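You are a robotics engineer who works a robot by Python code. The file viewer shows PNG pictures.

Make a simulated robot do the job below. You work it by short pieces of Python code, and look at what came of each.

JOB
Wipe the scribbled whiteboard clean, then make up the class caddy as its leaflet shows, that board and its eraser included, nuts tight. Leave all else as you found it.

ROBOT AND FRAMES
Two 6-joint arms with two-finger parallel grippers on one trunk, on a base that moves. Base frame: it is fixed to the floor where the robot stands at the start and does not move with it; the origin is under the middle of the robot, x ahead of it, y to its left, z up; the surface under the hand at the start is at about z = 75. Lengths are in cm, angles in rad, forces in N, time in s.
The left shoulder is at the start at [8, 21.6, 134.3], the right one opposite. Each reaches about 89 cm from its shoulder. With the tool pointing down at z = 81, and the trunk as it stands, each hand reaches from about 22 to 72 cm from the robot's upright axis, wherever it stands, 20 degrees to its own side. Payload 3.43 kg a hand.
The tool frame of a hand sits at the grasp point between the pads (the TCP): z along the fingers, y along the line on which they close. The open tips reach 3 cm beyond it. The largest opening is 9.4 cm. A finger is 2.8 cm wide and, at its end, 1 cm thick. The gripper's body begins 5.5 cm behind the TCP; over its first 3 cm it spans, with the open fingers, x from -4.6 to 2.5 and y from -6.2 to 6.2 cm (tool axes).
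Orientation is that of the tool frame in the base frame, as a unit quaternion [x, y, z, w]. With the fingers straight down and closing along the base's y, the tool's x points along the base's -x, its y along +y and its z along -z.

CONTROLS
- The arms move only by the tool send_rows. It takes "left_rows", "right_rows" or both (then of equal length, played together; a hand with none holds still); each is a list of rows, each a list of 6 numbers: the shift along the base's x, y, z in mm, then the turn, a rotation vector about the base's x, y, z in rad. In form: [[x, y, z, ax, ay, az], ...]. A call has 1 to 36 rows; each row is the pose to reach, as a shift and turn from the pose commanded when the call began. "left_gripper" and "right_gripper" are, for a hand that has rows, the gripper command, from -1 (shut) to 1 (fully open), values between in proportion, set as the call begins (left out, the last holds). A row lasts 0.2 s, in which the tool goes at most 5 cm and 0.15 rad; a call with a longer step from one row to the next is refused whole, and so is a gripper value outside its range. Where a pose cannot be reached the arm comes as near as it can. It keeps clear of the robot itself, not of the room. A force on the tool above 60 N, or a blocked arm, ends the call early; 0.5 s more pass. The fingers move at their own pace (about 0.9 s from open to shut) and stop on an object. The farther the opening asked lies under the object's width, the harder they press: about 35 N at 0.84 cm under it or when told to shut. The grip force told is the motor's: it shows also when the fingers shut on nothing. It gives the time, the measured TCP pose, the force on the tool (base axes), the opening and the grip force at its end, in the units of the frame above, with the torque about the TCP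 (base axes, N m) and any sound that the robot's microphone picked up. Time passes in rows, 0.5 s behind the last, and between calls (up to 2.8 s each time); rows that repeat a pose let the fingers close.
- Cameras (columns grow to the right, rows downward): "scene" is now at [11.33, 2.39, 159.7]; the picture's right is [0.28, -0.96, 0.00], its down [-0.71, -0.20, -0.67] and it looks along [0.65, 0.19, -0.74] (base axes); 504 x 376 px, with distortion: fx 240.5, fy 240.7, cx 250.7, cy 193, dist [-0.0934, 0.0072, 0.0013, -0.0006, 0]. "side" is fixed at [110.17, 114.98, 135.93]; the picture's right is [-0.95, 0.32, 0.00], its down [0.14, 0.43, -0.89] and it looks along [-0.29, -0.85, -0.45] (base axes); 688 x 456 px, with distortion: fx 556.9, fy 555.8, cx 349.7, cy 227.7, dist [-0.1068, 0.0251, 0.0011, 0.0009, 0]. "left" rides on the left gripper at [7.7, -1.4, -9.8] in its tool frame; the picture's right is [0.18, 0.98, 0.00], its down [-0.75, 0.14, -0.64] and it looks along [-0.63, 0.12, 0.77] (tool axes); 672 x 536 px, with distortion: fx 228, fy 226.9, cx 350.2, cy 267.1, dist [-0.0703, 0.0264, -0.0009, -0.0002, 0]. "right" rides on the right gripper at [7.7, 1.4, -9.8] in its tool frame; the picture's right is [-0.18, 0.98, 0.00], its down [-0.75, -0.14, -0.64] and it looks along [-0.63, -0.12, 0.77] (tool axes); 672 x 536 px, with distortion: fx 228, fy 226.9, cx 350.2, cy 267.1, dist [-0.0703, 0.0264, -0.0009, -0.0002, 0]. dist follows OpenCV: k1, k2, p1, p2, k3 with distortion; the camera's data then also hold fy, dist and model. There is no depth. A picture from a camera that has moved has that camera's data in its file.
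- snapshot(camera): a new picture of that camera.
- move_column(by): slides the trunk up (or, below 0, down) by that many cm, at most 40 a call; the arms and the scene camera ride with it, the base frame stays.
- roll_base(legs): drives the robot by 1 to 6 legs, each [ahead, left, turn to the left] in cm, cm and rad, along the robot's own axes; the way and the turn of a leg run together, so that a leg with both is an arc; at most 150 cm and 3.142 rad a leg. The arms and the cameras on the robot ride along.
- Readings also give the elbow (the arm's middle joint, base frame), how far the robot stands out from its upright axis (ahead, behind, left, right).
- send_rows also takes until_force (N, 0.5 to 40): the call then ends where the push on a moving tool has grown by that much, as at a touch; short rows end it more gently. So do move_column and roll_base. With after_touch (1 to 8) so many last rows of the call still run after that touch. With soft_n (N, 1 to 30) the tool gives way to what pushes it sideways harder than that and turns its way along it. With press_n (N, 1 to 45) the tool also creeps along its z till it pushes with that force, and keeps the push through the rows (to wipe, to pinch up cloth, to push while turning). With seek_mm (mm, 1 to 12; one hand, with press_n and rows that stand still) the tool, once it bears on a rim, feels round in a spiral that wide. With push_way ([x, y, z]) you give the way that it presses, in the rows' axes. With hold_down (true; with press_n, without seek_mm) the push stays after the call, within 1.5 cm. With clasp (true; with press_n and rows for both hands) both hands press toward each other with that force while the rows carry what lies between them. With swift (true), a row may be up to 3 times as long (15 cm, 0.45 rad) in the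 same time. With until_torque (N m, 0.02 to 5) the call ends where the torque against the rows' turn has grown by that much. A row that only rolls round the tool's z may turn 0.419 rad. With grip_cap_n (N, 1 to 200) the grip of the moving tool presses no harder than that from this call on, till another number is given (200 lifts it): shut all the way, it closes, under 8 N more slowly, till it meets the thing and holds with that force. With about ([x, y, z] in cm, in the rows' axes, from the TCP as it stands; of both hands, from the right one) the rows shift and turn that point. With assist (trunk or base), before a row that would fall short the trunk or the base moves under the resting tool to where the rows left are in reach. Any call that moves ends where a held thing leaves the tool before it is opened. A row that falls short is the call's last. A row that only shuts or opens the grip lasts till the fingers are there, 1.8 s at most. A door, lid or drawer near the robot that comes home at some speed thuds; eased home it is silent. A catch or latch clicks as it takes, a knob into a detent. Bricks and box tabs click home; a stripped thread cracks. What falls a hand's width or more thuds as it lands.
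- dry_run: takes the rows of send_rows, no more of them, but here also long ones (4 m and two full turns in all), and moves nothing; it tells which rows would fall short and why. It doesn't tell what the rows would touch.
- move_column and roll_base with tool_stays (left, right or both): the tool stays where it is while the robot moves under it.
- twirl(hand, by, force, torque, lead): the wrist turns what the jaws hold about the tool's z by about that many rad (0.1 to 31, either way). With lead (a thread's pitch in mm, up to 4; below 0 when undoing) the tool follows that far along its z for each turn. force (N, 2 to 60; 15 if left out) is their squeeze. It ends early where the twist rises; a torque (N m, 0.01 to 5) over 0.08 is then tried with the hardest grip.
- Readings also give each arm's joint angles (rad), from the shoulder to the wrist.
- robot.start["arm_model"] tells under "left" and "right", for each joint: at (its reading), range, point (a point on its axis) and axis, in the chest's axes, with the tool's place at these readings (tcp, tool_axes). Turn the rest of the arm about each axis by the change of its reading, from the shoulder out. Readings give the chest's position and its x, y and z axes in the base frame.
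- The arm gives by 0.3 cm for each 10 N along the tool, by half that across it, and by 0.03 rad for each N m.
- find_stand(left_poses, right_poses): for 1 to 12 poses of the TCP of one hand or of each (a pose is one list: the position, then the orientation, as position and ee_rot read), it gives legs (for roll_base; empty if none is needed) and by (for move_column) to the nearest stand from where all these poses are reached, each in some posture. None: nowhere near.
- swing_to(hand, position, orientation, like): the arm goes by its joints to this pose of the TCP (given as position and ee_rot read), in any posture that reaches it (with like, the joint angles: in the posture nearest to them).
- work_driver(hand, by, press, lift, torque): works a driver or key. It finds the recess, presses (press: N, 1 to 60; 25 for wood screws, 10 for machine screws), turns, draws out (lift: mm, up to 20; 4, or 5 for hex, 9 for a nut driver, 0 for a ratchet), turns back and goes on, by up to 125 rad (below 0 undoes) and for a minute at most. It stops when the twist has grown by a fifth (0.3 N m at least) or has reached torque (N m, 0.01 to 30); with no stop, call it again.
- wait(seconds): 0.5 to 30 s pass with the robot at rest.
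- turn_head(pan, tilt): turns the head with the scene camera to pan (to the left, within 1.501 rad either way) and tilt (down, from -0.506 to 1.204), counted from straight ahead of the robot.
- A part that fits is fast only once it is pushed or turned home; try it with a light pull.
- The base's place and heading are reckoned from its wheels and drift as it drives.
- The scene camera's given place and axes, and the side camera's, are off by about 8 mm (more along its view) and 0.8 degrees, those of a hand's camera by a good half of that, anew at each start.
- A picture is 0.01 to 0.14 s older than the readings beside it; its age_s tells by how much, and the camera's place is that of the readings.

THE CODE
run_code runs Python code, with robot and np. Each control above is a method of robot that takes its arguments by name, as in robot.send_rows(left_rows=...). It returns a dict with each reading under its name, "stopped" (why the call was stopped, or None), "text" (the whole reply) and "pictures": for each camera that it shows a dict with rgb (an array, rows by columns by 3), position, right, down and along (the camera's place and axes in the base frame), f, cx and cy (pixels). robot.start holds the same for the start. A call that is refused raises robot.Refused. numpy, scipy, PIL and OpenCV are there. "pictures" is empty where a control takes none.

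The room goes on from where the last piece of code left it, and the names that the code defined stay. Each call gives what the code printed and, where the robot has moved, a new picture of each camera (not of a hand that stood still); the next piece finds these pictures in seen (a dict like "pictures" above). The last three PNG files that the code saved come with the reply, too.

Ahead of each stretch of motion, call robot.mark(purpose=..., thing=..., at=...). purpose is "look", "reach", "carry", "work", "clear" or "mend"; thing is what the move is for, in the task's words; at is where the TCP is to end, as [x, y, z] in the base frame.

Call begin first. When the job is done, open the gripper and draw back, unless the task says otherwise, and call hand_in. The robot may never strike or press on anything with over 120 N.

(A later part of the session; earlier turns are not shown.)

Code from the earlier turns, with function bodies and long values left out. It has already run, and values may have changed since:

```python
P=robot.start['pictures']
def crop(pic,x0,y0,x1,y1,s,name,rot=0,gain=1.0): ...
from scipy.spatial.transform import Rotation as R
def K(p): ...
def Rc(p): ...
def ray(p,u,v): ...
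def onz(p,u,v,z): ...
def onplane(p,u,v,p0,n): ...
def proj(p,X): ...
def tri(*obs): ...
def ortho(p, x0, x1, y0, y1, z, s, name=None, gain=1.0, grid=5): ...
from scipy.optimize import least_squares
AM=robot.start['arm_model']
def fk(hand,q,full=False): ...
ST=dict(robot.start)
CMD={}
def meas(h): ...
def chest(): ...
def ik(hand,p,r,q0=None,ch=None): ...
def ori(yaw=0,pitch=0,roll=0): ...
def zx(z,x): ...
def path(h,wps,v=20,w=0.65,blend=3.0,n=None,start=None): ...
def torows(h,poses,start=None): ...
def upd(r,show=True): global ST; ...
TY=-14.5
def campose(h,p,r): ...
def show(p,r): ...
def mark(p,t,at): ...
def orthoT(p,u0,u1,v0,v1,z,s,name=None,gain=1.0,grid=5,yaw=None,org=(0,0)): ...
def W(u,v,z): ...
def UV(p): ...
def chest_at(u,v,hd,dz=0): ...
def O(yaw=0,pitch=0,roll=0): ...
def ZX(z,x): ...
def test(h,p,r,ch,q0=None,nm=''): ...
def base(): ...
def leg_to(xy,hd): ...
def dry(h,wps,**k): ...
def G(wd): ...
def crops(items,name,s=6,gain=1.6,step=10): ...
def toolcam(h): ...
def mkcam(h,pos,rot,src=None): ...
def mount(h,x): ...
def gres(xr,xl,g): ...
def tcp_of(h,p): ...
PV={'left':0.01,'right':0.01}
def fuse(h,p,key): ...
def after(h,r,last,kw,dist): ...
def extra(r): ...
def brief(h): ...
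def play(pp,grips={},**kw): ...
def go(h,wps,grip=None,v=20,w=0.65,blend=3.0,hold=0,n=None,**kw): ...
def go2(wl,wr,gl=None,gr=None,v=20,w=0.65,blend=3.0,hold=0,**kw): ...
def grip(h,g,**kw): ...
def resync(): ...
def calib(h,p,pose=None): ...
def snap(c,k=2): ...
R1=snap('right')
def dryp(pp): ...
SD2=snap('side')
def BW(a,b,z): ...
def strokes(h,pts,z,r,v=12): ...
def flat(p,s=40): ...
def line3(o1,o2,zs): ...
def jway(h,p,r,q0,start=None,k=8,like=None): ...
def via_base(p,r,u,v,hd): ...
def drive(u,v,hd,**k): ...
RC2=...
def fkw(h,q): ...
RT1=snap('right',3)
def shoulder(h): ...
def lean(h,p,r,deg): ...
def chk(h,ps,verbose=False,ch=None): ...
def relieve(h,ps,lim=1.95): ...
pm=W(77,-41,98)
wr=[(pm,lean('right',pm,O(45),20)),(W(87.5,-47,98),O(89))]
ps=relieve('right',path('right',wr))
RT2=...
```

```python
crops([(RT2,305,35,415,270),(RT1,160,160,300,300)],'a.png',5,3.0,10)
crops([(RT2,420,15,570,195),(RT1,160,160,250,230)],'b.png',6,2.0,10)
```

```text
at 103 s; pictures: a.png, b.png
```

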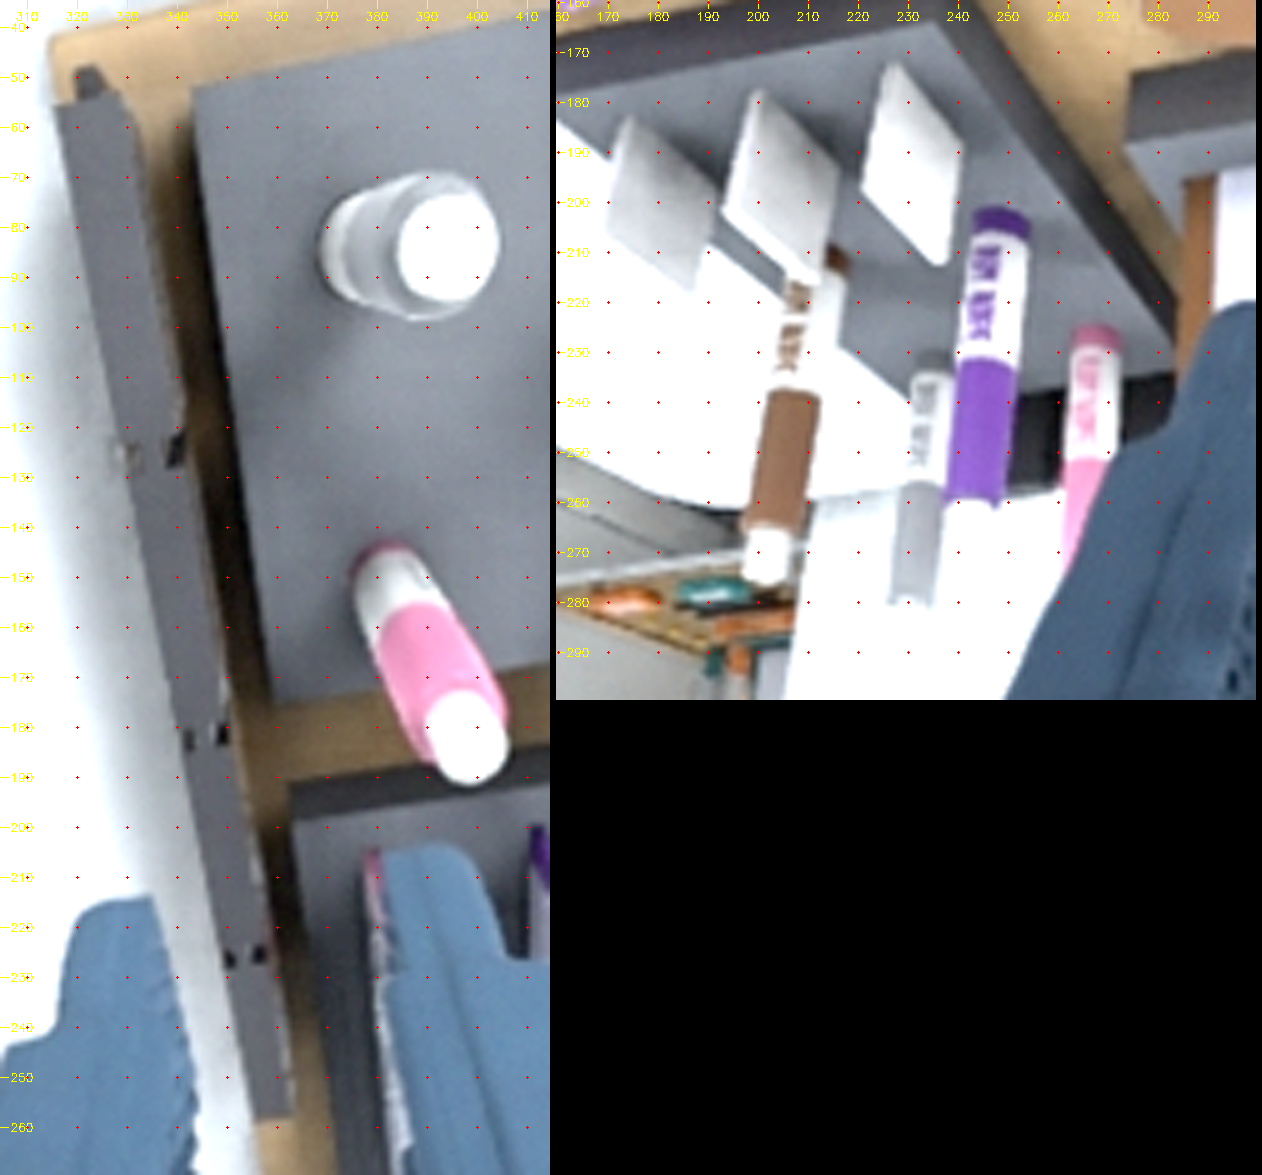

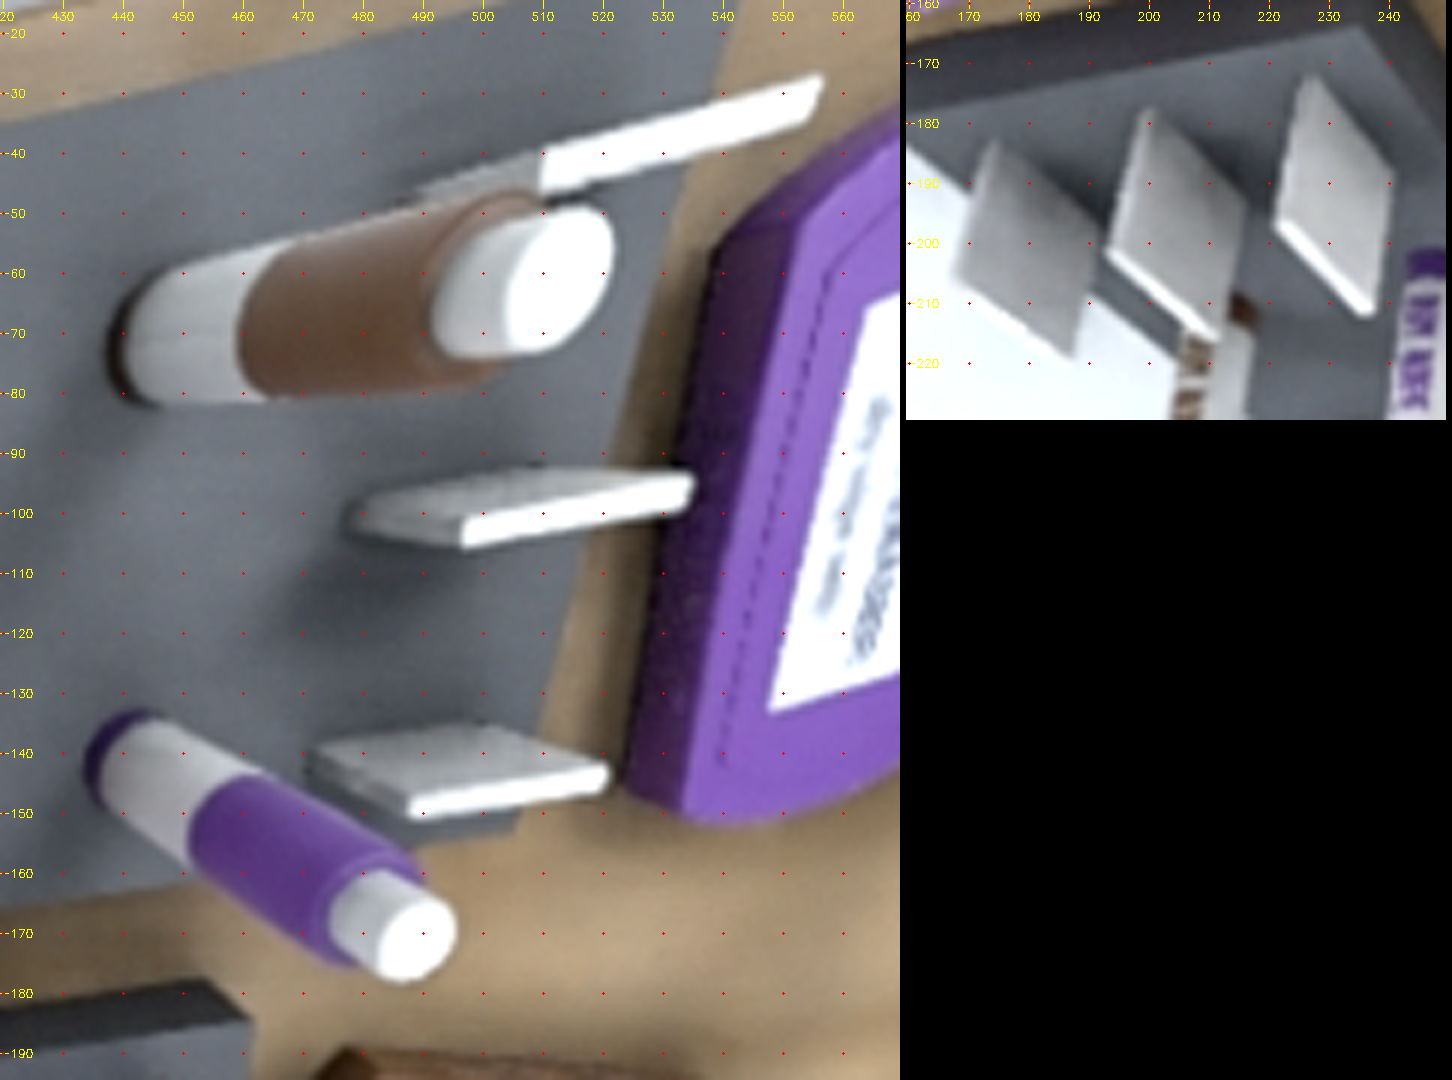

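```python
def T2(nm,*o):
    X,e=tri(*o); print(nm,UV(X).round(2),e.round(2)); return UV(X)
T2('d1 near',(RT2,520.3,143.7),(RT1,221.6,197.5)); T2('d1 far',(RT2,488,149.3),(RT1,236.3,211.8))
T2('d2 near',(RT2,534.7,96.3),(RT1,193.7,201.7)); T2('d2 far',(RT2,496.8,103.3),(RT1,210.5,215.7))
T2('d3 near',(RT2,555.7,30.5),(RT1,167.5,206)); T2('d3 far',(RT2,510,43),(RT1,186.5,219.5))
T2('brown mk',(RT2,512.8,61),(RT1,201.5,274.5)); T2('purple mk',(RT2,487.3,170.5),(RT1,242.5,268.5)); T2('grey mk',(RT2,394.3,83.8),(RT1,230.3,287))
T2('block NL',(RT2,505.5,153.3),(RT1,235.3,164.3)); T2('block FR',(RT2,343.3,52.3),(RT1,232,240.5))
for z in(80,80.5,81,81.5):
    print(z,[UV(onz(RT2,*x,z)).round(2).tolist() for x in[(322.3,48),(315.3,56),(329,53.5),(335,125),(345.8,182),(353.5,226),(359,258.3)]],UV(onz(RT1,255,258,z)).round(2))
print(UV(CMD['right'][0]))
```

```text
d1 near [ 70.5  -46.47  82.34] [0.06 0.06]
d1 far [ 73.71 -46.51  82.31] [0.05 0.05]
d2 near [ 70.26 -50.38  82.3 ] [0.05 0.05]
d2 far [ 73.54 -50.49  82.25] [0.04 0.04]
d3 near [ 70.13 -54.34  82.2 ] [0.09 0.09]
d3 far [ 73.39 -54.43  82.19] [0.09 0.09]
brown mk [ 77.01 -53.58  89.65] [0.08 0.08]
purple mk [ 77.31 -47.14  89.52] [0.1 0.1]
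grey mk [ 84.01 -53.82  89.45] [0.1 0.1]
block NL [ 69.38 -44.36  78.26] [0.09 0.09]
block FR [ 86.8  -56.83  78.08] [0.12 0.12]
80 [[88.51, -57.41, 80.0], [89.27, -57.02, 80.0], [88.02, -56.94, 80.0], [88.81, -51.32, 80.0], [88.95, -45.19, 80.0], [89.17, -39.08, 80.0], [89.39, -33.44, 80.0]] [ 92.41 -54.58  80.  ]
80.5 [[88.48, -57.35, 80.5], [89.23, -56.97, 80.5], [88.0, -56.89, 80.5], [88.78, -51.38, 80.5], [88.91, -45.36, 80.5], [89.13, -39.36, 80.5], [89.34, -33.82, 80.5]] [ 91.48 -54.01  80.5 ]
81 [[88.45, -57.3, 81.0], [89.18, -56.93, 81.0], [87.98, -56.85, 81.0], [88.74, -51.44, 81.0], [88.88, -45.53, 81.0], [89.09, -39.64, 81.0], [89.3, -34.2, 81.0]] [ 90.56 -53.43  81.  ]
81.5 [[88.42, -57.24, 81.5], [89.14, -56.88, 81.5], [87.95, -56.8, 81.5], [88.71, -51.49, 81.5], [88.84, -45.69, 81.5], [89.04, -39.92, 81.5], [89.25, -34.59, 81.5]] [ 89.64 -52.85  81.5 ]
[ 87.51  -47.158  97.997]
at 103 s; pictures: none, as the robot has not moved
```

```python
TR=calib('right',P['right'],(np.zeros(3),R.identity())); TL=calib('left',P['left'],(np.zeros(3),R.identity()))
for x in[(213,329),(178,393),(539,291),(596,357),(188,402),(585,369)]: print(x,onplane(TR,*x,[2.42,0,0],[1,0,0]).round(2))
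for x in[(216,293),(185,349),(495,325),(524.5,378)]: print(x,onplane(TL,*x,[2.42,0,0],[1,0,0]).round(2))
crops([(R1,265,20,470,200)],'a.png',6,2.2,10)
crops([(SD2,320,195,430,340),(snap('side',3),255,5,310,125)],'b.png',7,1.8,10)
print([UV(onz(RT2,*x,89.5)).round(2) for x in[(398.7,183.8),(394.3,83.8)]])
print('pink board',UV(onz(RT2,379,205,78.3)),'tray back',UV(onz(RT2,314.8,42,75.6)),UV(onz(RT2,362,297,75.6)))
```

```text
(213, 329) [ 2.42 -4.43 -5.5 ]
(178, 393) [ 2.42 -4.47 -7.32]
(539, 291) [ 2.42  4.6  -5.54]
(596, 357) [ 2.42  4.56 -7.32]
(188, 402) [ 2.42 -4.07 -7.54]
(585, 369) [ 2.42  4.21 -7.52]
(216, 293) [ 2.42 -4.57 -5.5 ]
(185, 349) [ 2.42 -4.52 -7.31]
(495, 325) [ 2.42  4.52 -5.48]
(524.5, 378) [ 2.42  4.5  -7.31]
[array([ 84.15, -47.43,  89.5 ]), array([ 83.97, -53.9 ,  89.5 ])]
pink board [ 85.304 -40.645  78.3  ] tray back [ 89.402 -58.471  75.6  ] [ 90.897 -20.081  75.6  ]
at 103 s; pictures: a.png, b.png
```

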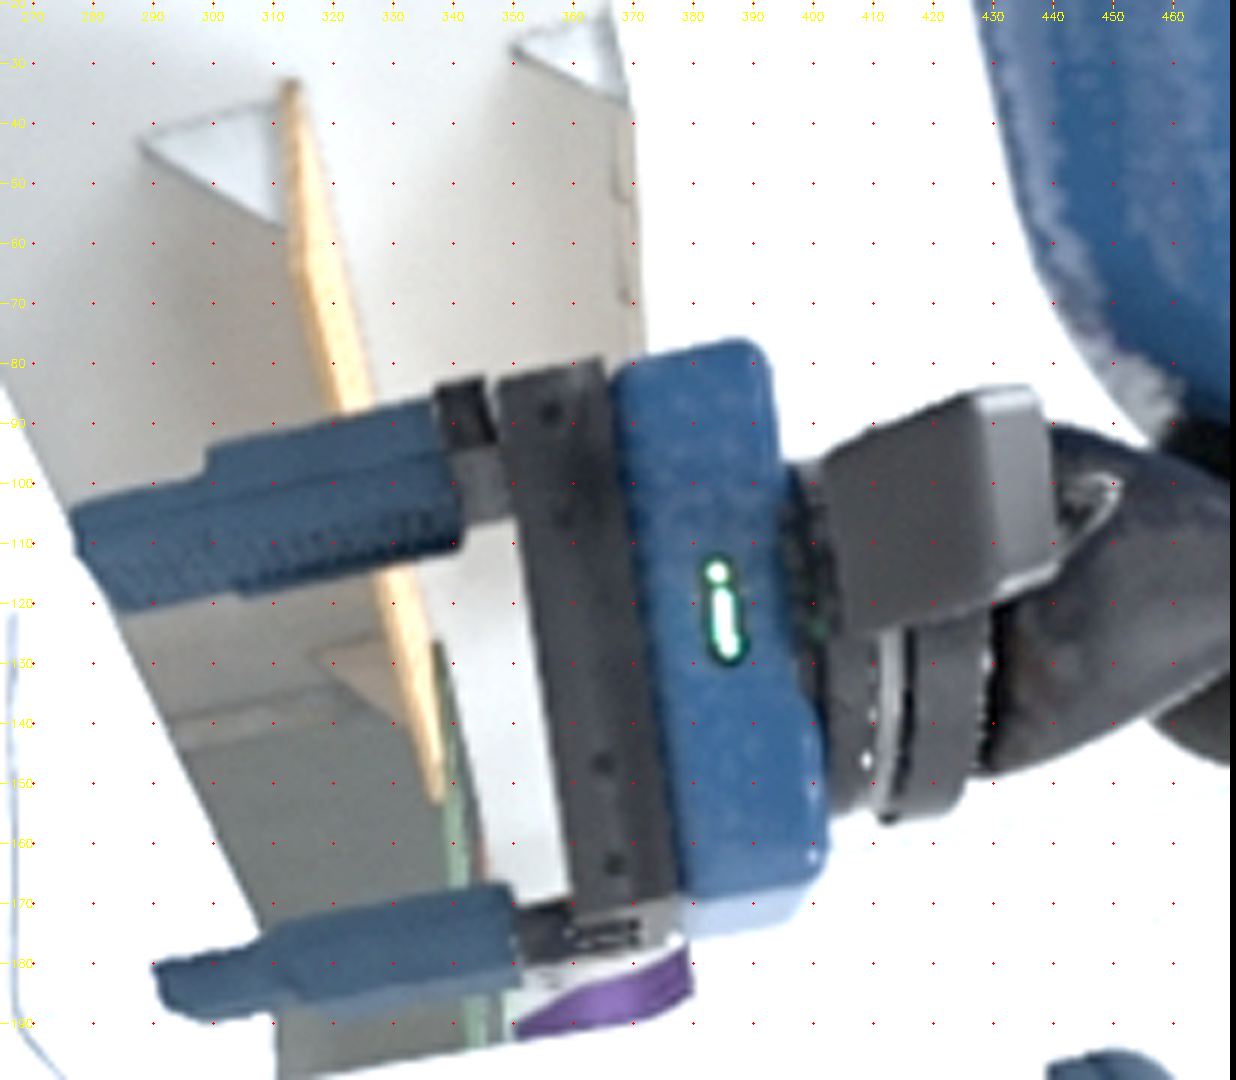

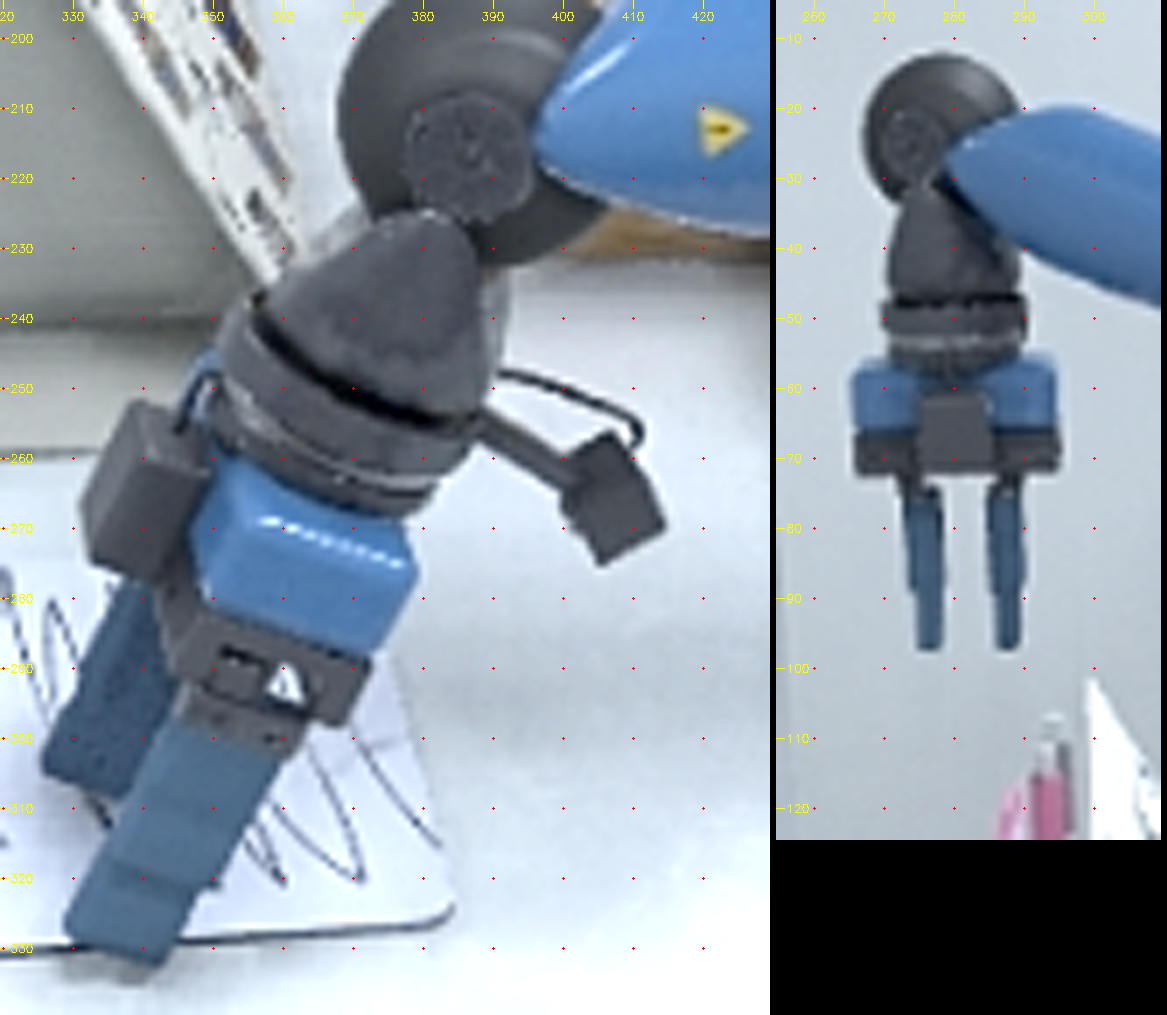

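```python
def column(by,**k):
    z0=ST['chest position'][2]; r=upd(robot.move_column(by=float(by),**k),False)
    for h in('left','right'):
        m=meas(h); c=CMD[h][0]+[0,0,by]
        if r['stopped'] or np.linalg.norm(c-m[0])>0.5: CMD[h]=m; PV[h]=0.011
        else: CMD[h]=(c,CMD[h][1]); PV[h]+=0.005; fuse(h,m[0],'m')
        brief(h)
    extra(r); return r
pL,rL_=CMD['left']; print('board corners',[UV(pL+rL_.apply([x,0,z])).round(1) for x in(-9.8,9.8) for z in(0.4,14.5)])
DY=-2.0
rDv=R.from_euler('z',TY+DY,degrees=True)*R.from_euler('y',5,degrees=True)*ori(90)
print(UV(rDv.apply([0,0,1])),UV(rDv.apply([1,0,0])))
tip=W(89.15,-46.0,80.2); pDv=tip-rDv.apply([0,0,3])
ch=chest(); test('right',pDv,rDv,(ch[0]-[0,0,8],ch[1]),ST['right_joint angles'])
wr=[(pDv+[0,0,13.5],rDv)]
if dry('right',wr):
    mark('reach','long divider',pDv)
    go('right',wr,grip=G(3.0),v=8)
    column(-8)
    RT3=snap('right',3)
    crops([(RT3,270,0,460,320)],'a.png',4,2.5,10)
```

```text
board corners [array([32. , 60. , 92.8]), array([39.5, 71.5, 89.4]), array([48.3, 49.1, 91.6]), array([55.7, 60.5, 88.1])]
[-0.087  0.003 -0.996] [-0.035 -0.999  0.   ]
 right err 0.00 [ 0.77   0.91   0.     0.671 -0.021 -1.665 -1.816] elbow [ 60.651 -37.324 106.994] wrist [ 91.206 -46.083 103.608]
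dry right 2 every row is in reach
right t 104.4 uvz [ 89.47 -45.92  96.63] F [ 1.   0.2 -0.2] T [-0.03 -0.02  0.03] w 3.01 g 0.1 q [ 0.77  0.91  0.    0.84 -0.02 -1.84 -1.82] chest z 134.29 stop None
left t 105.9 uvz [40.01 54.13 84.5 ] F [-0.   0.1 -0.7] T [-0.06  0.03 -0.05] w 0.63 g 35.3 q [ 0.5  -0.06  0.    1.72 -0.02 -0.34  1.52] chest z 126.59 stop None
right t 105.9 uvz [ 89.32 -45.96  88.7 ] F [-0.2  0.1  0.1] T [-0.01 -0.04  0.02] w 3.01 g 0.1 q [ 0.77  0.91  0.    0.84 -0.02 -1.84 -1.82] chest z 126.59 stop None
at 106 s; pictures: scene, right, left, side, a.png
```

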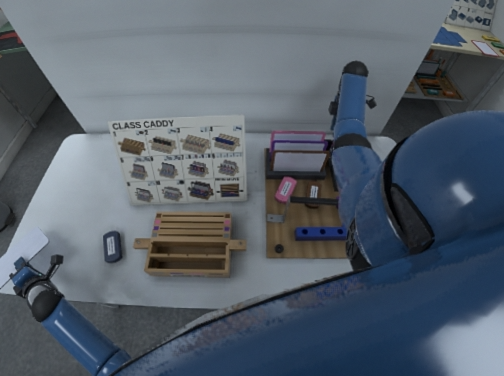

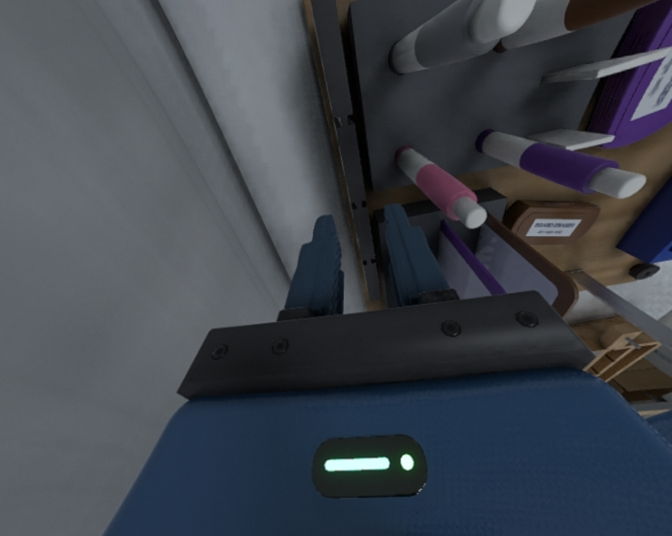

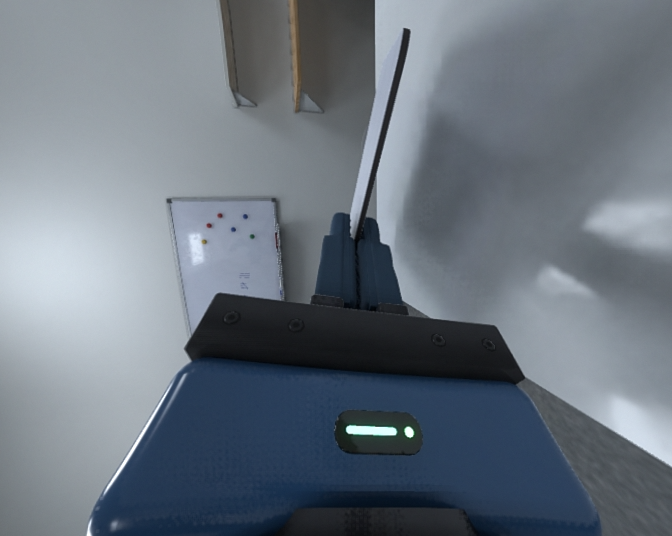

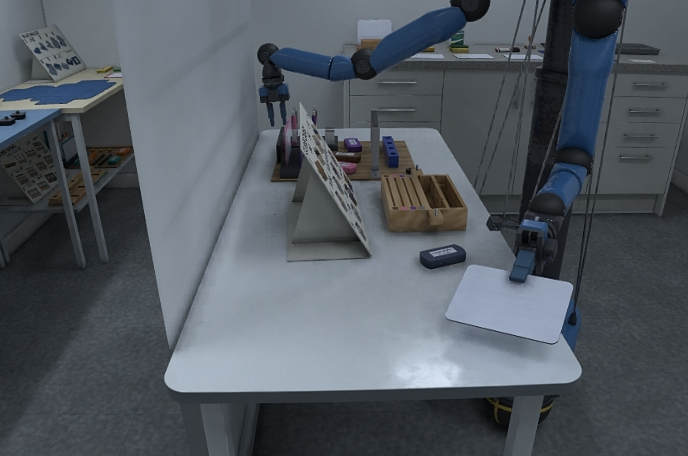

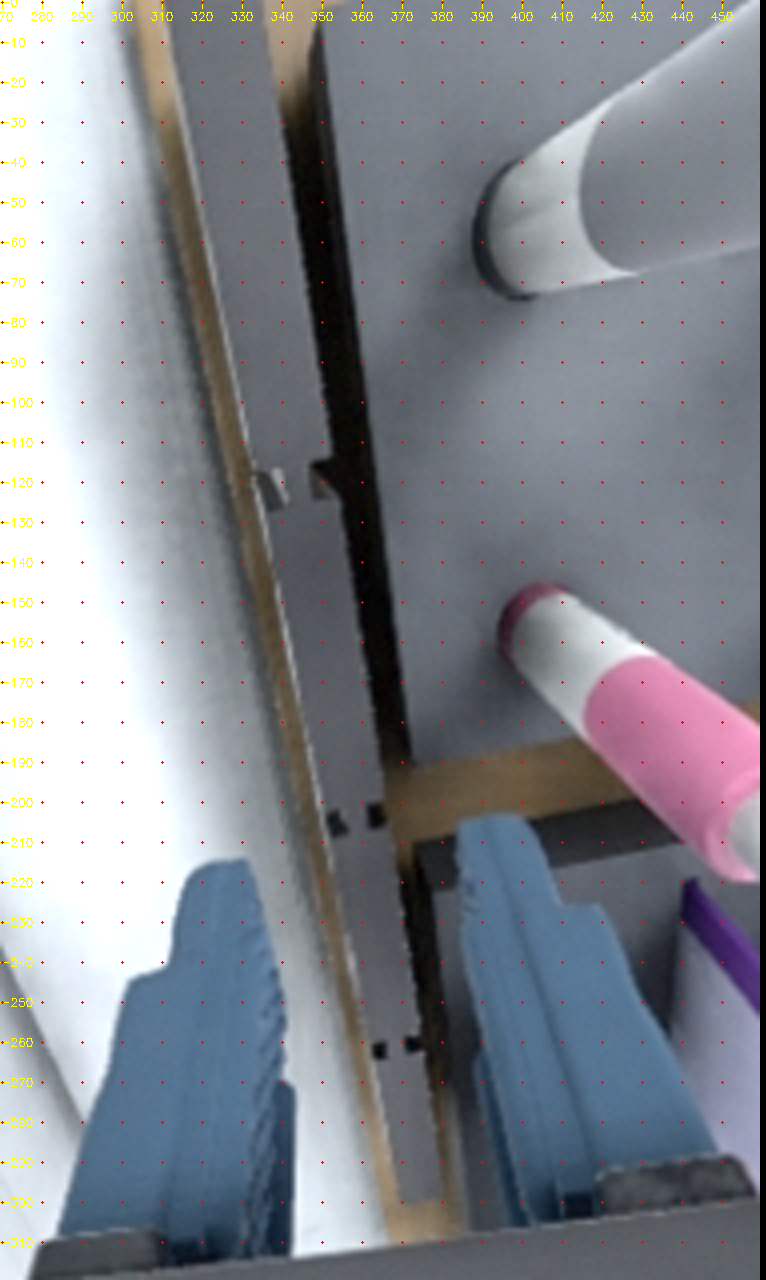

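```python
print(UV(CMD['right'][0]))
T2('g3',(RT2,335,125),(RT3,343.8,120.3));T2('g2',(RT2,345.8,182),(RT3,358.6,204.2));T2('g1',(RT2,353.5,226),(RT3,368.6,261.2));T2('end',(RT2,359,258.3),(RT3,374.3,300.3))
T2('pink top',(RT2,398.7,183.8),(RT3,476,217))
for z in(81.6,82):print([UV(onz(RT3,*x,z)).round(2).tolist() for x in[(343.8,120.3),(358.6,204.2),(368.6,261.2),(374.3,300.3),(318,40),(341.5,40)]])
```

```text
[ 89.344 -45.934  88.668]
g3 [ 88.62 -51.59  82.67] [0.03 0.03]
g2 [ 88.78 -45.88  81.99] [0.03 0.03]
g1 [ 88.97 -40.09  81.75] [0.06 0.06]
end [ 89.2  -34.93  81.94] [0.01 0.01]
pink top [ 84.17 -47.55  89.72] [0.03 0.03]
[[88.57, -51.44, 81.6], [88.75, -45.73, 81.6], [88.91, -40.01, 81.6], [89.19, -34.55, 81.6], [89.05, -55.3, 81.6], [87.84, -55.05, 81.6]]
[[88.59, -51.48, 82.0], [88.76, -45.91, 82.0], [88.92, -40.33, 82.0], [89.19, -35.0, 82.0], [89.05, -55.25, 82.0], [87.88, -55.01, 82.0]]
at 106 s; pictures: none, as the robot has not moved
```

```python
tip=W(89.15,-45.88,80.15); pDv=tip-rDv.apply([0,0,3])
r=go('right',[(pDv,rDv)],v=2.5,until_force=4)
if not r['stopped']:
    grip('right',-1,grip_cap_n=200)
RT4=snap('right',3)
crops([(RT4,270,0,560,320)],'a.png',3.5,2.5,10)
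```

```text
right t 108.9 uvz [ 89.39 -45.95  83.14] F [ 0.2 -1.   0.3] T [-0.01 -0.01  0.  ] w 3.01 g 0.0 q [ 0.77  0.91  0.    0.66 -0.02 -1.65 -1.82] chest z 126.58 stop None
right t 109.6 uvz [ 89.42 -45.94  83.1 ] F [ 0.2 -0.6 -0.3] T [ 0.01 -0.02  0.  ] w 1.13 g 34.5 q [ 0.77  0.92  0.    0.65 -0.02 -1.65 -1.82] chest z 126.58 stop None
at 110 s; pictures: scene, right, side, a.png
```

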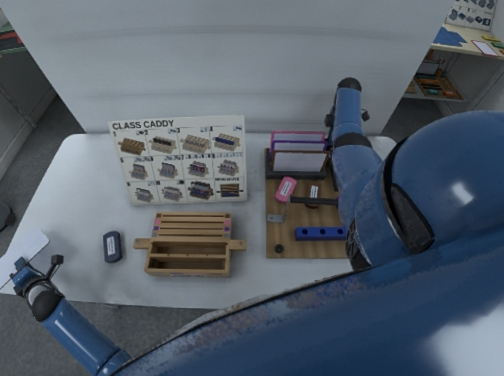

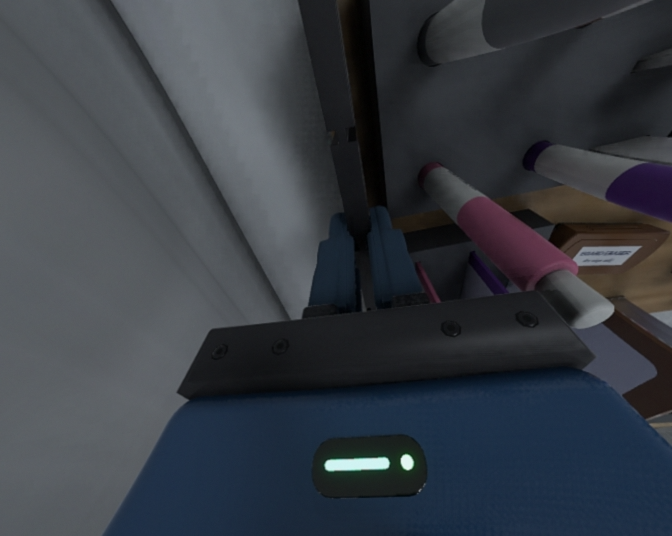

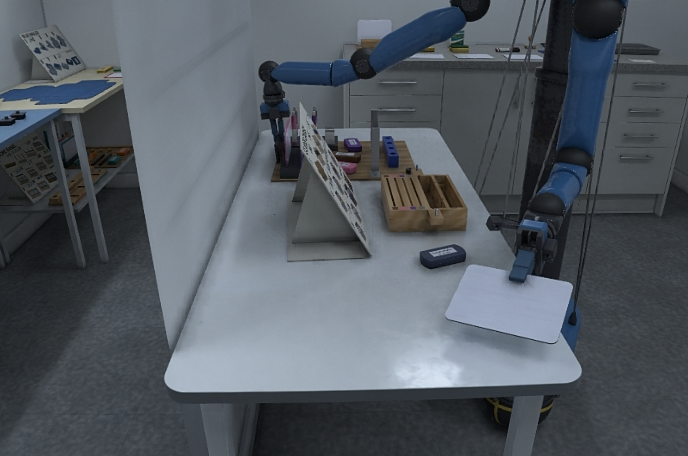

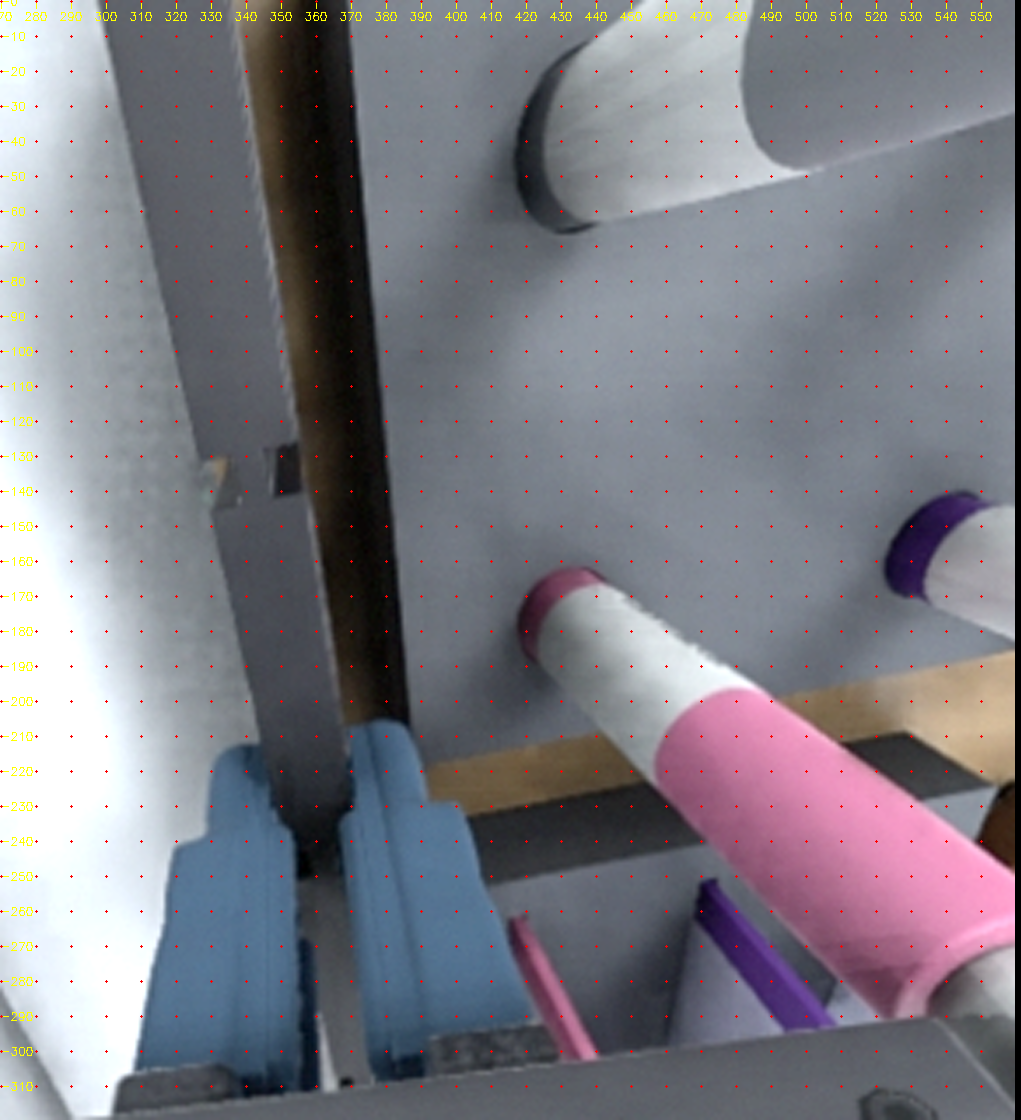

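```python
mark('carry','long divider',CMD['right'][0]+[0,0,20])
column(20)
RT5=snap('right',3); S6=snap('scene',3)
R0=calib('right',P['right'])
crops([(R0,50,0,510,260)],'a.png',3.4,1.6,10)
crops([(RC2,55,0,435,230)],'b.png',4,1.8,10)
```

```text
left t 112.7 uvz [ 39.98  54.14 104.28] F [-0.  -0.6  0.5] T [-0.01  0.01 -0.04] w 0.63 g 35.2 q [ 0.5  -0.05  0.    1.72 -0.02 -0.34  1.52] chest z 146.31 stop None
right t 112.7 uvz [ 89.61 -45.84 103.  ] F [-0.2 -0.3 -1.5] T [ 0.02 -0.01  0.02] w 1.13 g 35.2 q [ 0.77  0.91  0.    0.66 -0.02 -1.66 -1.82] chest z 146.31 stop None
at 113 s; pictures: scene, right, left, side, a.png, b.png
```

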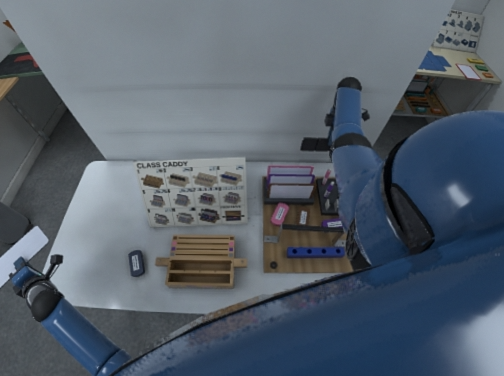

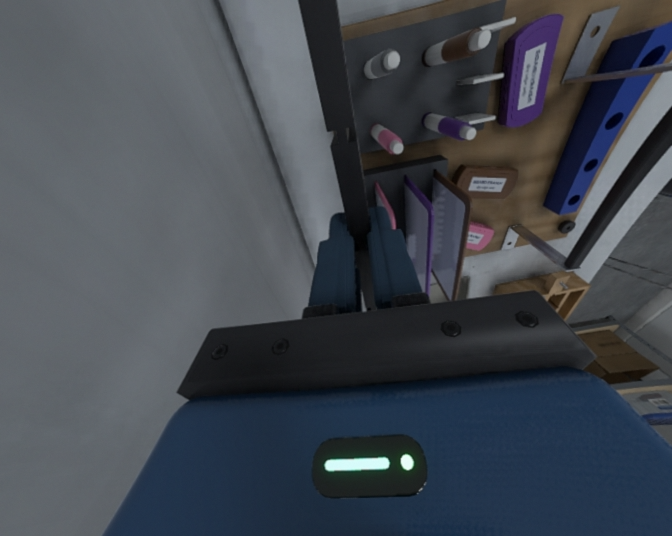

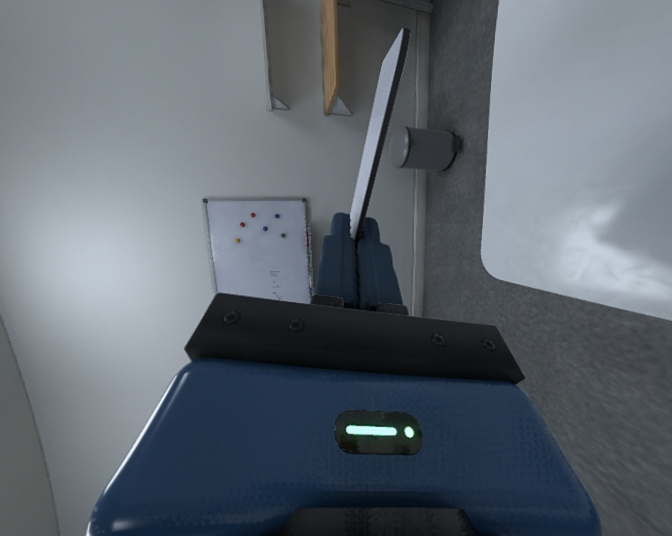

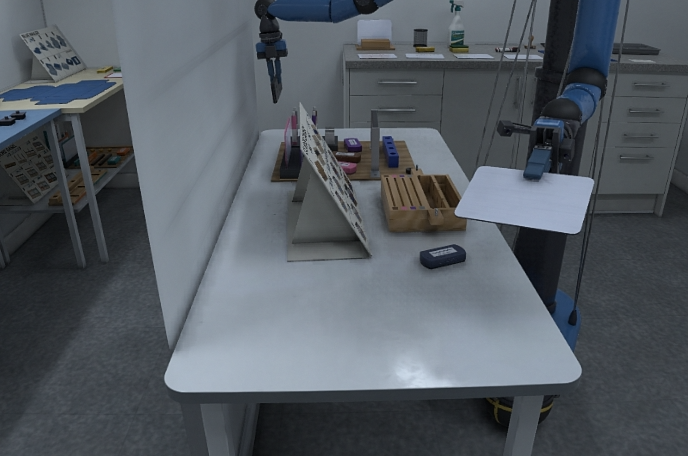

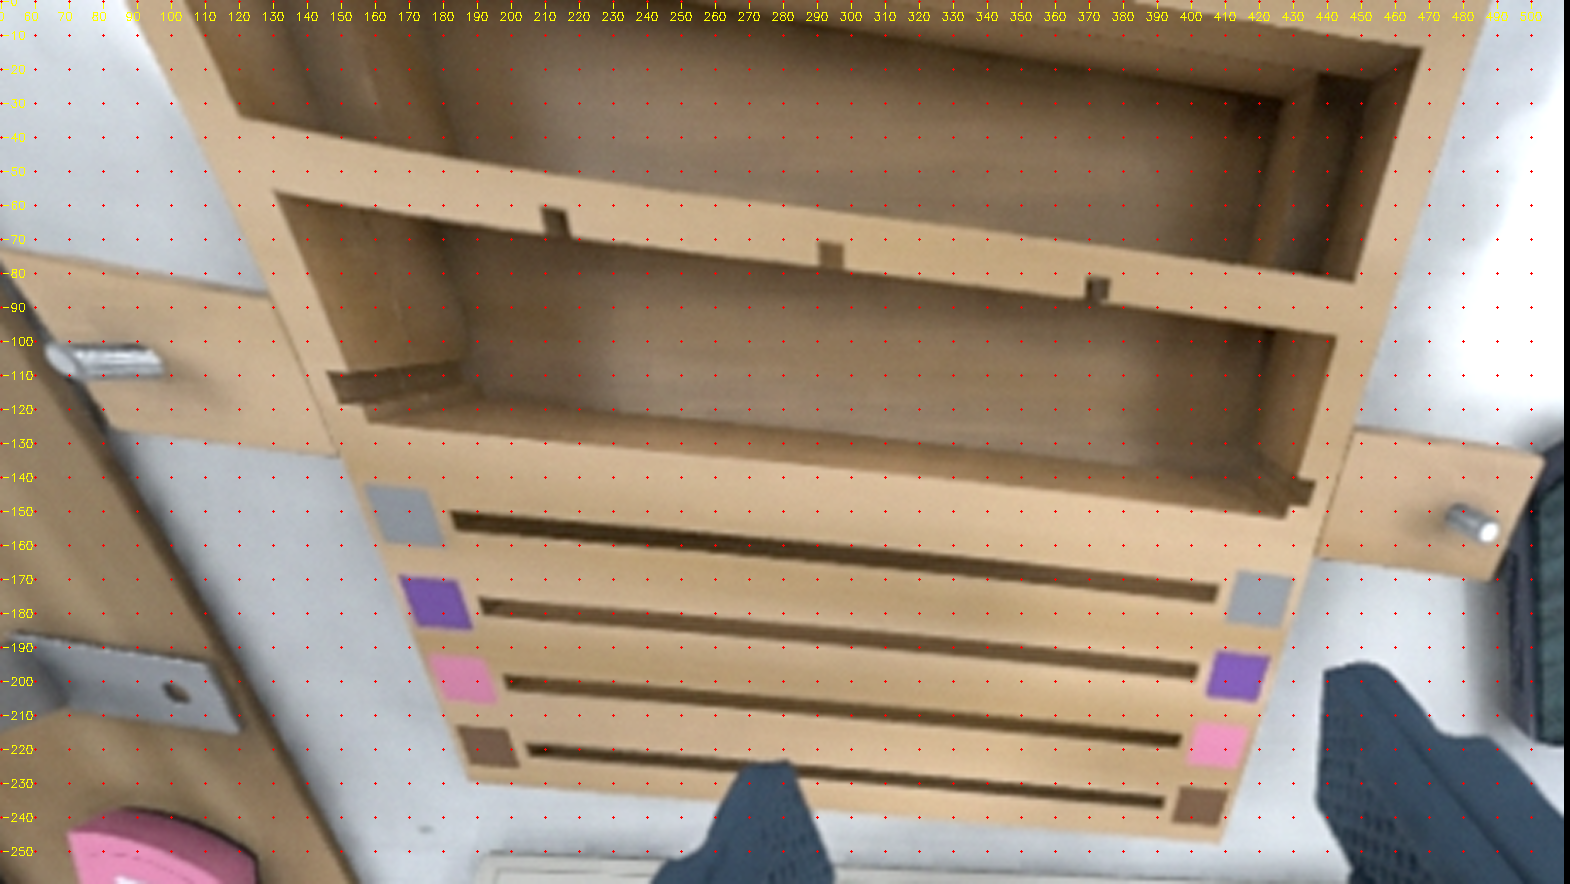

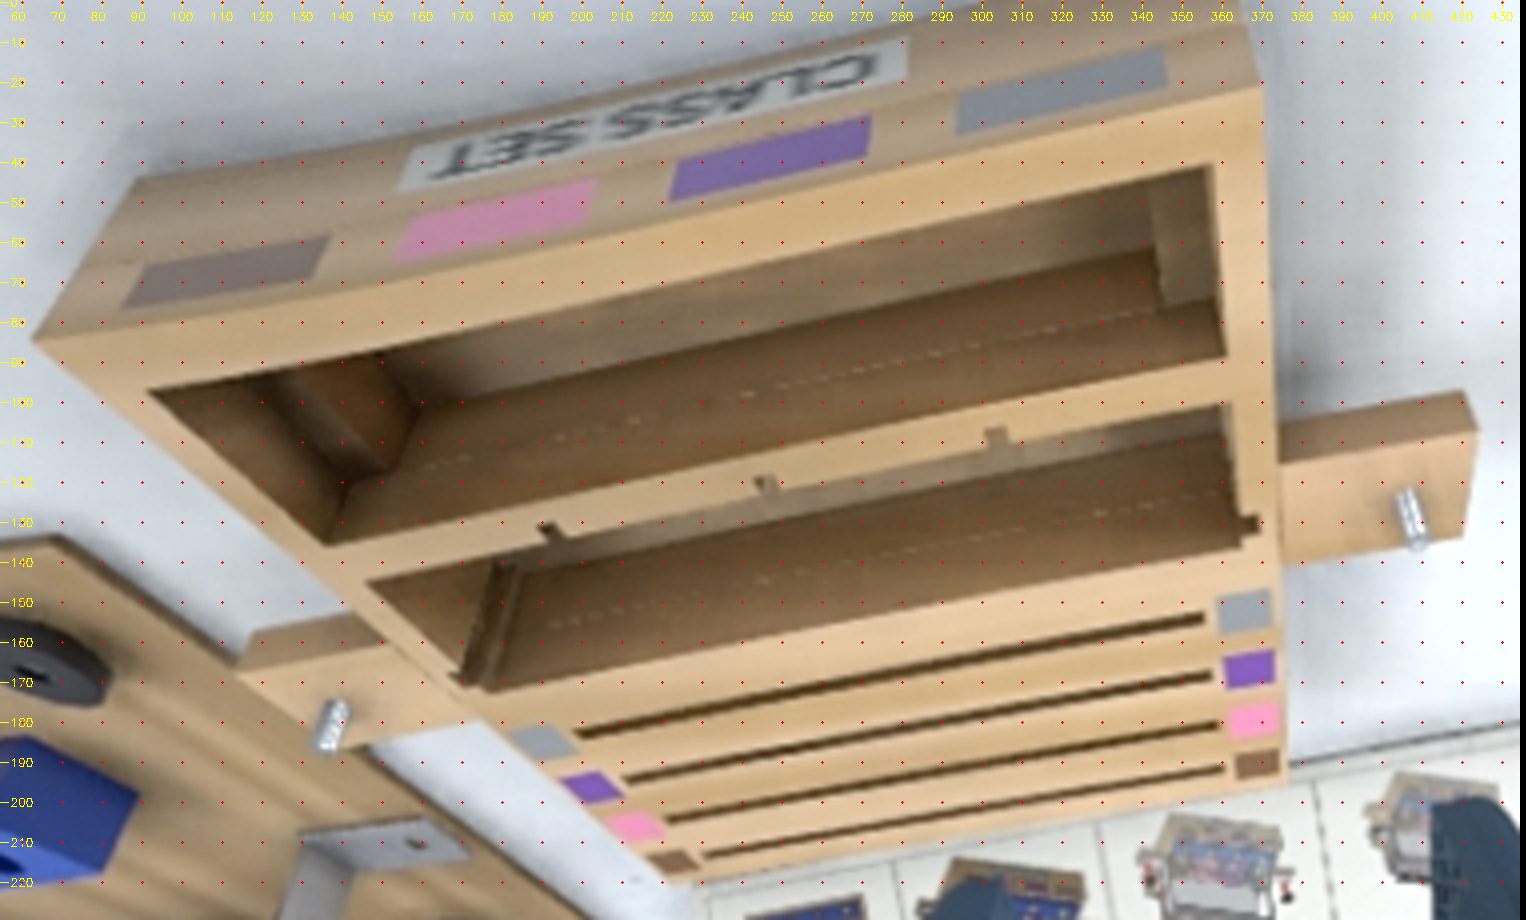

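```python
CP=dict(Li=11.0,Lo=12.1,ff=-4.7,fb=-1.2,of=-5.7,mb=4.0,g0=3.1,g1=3.7,Lg=11.5,np=5.65,nw=0.25,nd=-0.45,s0=6.2,sp=2.5,Ls=9.7,ob=15,e0=1.5,e1=5.0,Le=16.5,ze=-0.2,sa=3.3,sb=15.0,sz=1.6,zt=81.3)
def cpt(k,s,c):
    if k=='ff': return [c['ff'],s*c['Li'],0]
    if k=='fb': return [c['fb'],s*c['Li'],0]
    if k=='mf': return [0,s*c['Li'],0]
    if k=='mb': return [c['mb'],s*c['Li'],0]
    if k in('g0','g1'): return [c[k],s*c['Lg'],0]
    if k[0]=='n': return [c['nd'],s*c['np']+(c['nw'] if k[1]=='+' else -c['nw']),0]
    if k in('s0','s1','s2','s3'): return [c['s0']+int(k[1])*c['sp'],s*c['Ls'],0]
    if k in('ob','of'): return [c[k],s*c['Lo'],0]
    if k=='bot': return [c['of'],s*c['Lo'],75.05-c['zt']]
    if k in('eo0','eo1'): return [c['e'+k[2]],s*c['Le'],c['ze']]
    if k in('ei0','ei1'): return [c['e'+k[2]],s*c['Lo'],c['ze']]
    if k=='stud': return [c['sa'],s*c['sb'],c['sz']]
def cw(X,pose,zt):
    X=np.atleast_2d(np.array(X,float)); return R.from_euler('z',TY+pose[2],degrees=True).apply(X)+W(pose[0],pose[1],zt)
O0=[('fb',-1,120.5,33.5),('fb',1,448,82.5),('ff',1,468,13.3),('mf',-1,130,55.5),('mf',1,443,98.5),('mb',-1,158,123.5),('mb',1,428,152),('g0',-1,146,108.5),('g1',-1,150,118.5),('g0',1,436.5,141),('g1',1,434.5,148),
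('n-',-1,209,60),('n+',-1,216,61),('n-',0,290,70.5),('n+',0,297,71.5),('n-',1,369,80.5),('n+',1,376,81.5),('s0',-1,183,152.5),('s0',1,407.5,174),('s1',-1,191,177.5),('s1',1,401.5,197),('s2',-1,198.3,200),('s2',1,397,217.3),('s3',-1,205,220),('s3',1,392,235.5),
('ob',-1,187.5,229),('ob',1,408.5,247.5),('eo0',1,503.5,133.5),('eo1',1,488.5,170),('ei0',1,448,125.5),('ei1',1,436.5,163),('ei0',-1,129,86.5),('ei1',-1,149,134),('eo1',-1,83,125),('stud',1,487.5,156),('stud',-1,68,105)]
O1=[('of',-1,63,84.3),('of',1,370,21),('ff',-1,91.5,97),('ff',1,357.5,40.5),('fb',-1,136.5,135.7),('fb',1,361,88.5),('mf',-1,145.7,144.7),('mf',1,361.7,100),('mb',-1,176.3,172.5),('mb',1,365,136.3),
('s0',-1,199,183.3),('s0',1,355.5,153.7),('s1',-1,211,194.7),('s1',1,357.3,168.3),('s2',-1,221.5,204.5),('s2',1,358.7,180.7),('s3',-1,230.7,213.5),('s3',1,360.5,191.5),('ob',1,376,194.7),('ob',-1,222,220.5),('bot',-1,89,44),('eo0',1,424,106.5),('eo1',1,420,133.5),('ei0',1,374,115.3),('eo0',-1,114,167.5),('stud',1,408.5,135),('stud',-1,136,186)]
keys=list(CP)
def cres(x):
    c=dict(zip(keys,x)); y=x[len(keys):]; r=[]
    for pic,ob,po,dz,dr in((R0,O0,y[0:3],y[6],y[8:10]),(RC2,O1,y[3:6],y[7],y[10:12])):
        X=cw([cpt(k,s,c) for k,s,_,_ in ob],po,c['zt']+dz); X=R.from_rotvec([dr[0],dr[1],0]).apply(X-pic['position'])+pic['position']
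        r+=list(((proj(pic,X)-np.array([o[2:] for o in ob]))/0.5).ravel())
    return r+list(y[6:8]/0.12)+list(y[8:12]/0.004)
s=least_squares(cres,np.r_[list(CP.values()),45,5,-1.5,45,5,-1.5,np.zeros(6)])
CP=dict(zip(keys,s.x)); print({k:round(float(v),2) for k,v in CP.items()}); print(s.x[len(keys):]); print('rms px',0.5*np.sqrt(np.mean(s.fun**2)),np.abs(s.fun).max()*.5)
cov=np.linalg.inv(s.jac.T@s.jac); print(np.sqrt(np.diag(cov))[:len(keys)].round(2))
```

```text
{'Li': 11.17, 'Lo': 12.19, 'ff': -4.36, 'fb': -0.96, 'of': -5.24, 'mb': 3.85, 'g0': 2.93, 'g1': 3.54, 'Lg': 11.63, 'np': 5.67, 'nw': 0.25, 'nd': -0.43, 's0': 5.91, 'sp': 2.2, 'Ls': 9.9, 'ob': 13.82, 'e0': 1.71, 'e1': 4.66, 'Le': 17.11, 'ze': 0.0, 'sa': 3.19, 'sb': 15.45, 'sz': 1.77, 'zt': 80.95}
[45.731  5.287 -1.615 45.63   4.667 -1.489  0.094 -0.091  0.003 -0.001  0.001 -0.003]
rms px 0.29345958534382816 0.8008007013683027
[0.05 0.05 0.03 0.02 0.03 0.03 0.03 0.03 0.05 0.03 0.01 0.02 0.04 0.02 0.05 0.07 0.02 0.03 0.08 0.03 0.03 0.08 0.05 0.06]
at 113 s; pictures: none, as the robot has not moved
```

```python
CPOSE=np.array([45.7,5.0,-1.55]); ZT=80.97
def CW(a,b,z): return cw([a,b,z],CPOSE,ZT)[0]
def CO(yaw=0,pitch=0,roll=0): return O(CPOSE[2]+yaw,pitch,roll)
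wr=[(W(70,-36,102),O(89)),(W(55,-8,99.5),O(88.5)),(CW(3.24,0,13),CO(90))]
ps=relieve('right',path('right',wr,blend=5)); chk('right',ps)
if dryp({'right':ps}):
    mark('carry','long divider',CW(3.24,0,4.5))
    play({'right':ps})
    RD1=snap('right',3)
    crops([(RD1,200,0,560,330)],'a.png',3.5,1.8,10)
```

```text
lean [0. 0. 0. 2. 4. 6. 8. 8. 8. 6. 6. 6. 5. 4. 3. 2. 0. 0. 0. 0.]
chk err 0.00 min [-0.59 -0.12  0.    0.77 -0.02 -1.95 -1.81] max [ 0.77  0.86  0.    2.16  0.   -1.7  -0.47]
dry 20 every row is in reach
right t 116.9 uvz [49.02  4.86 93.99] F [ 0.5  0.  -0.8] T [ 0.01 -0.02  0.  ] w 1.12 g 34.8 q [-0.59  0.08  0.    1.74 -0.   -1.82 -0.46] chest z 146.29 stop None
at 117 s; pictures: scene, right, side, a.png
```

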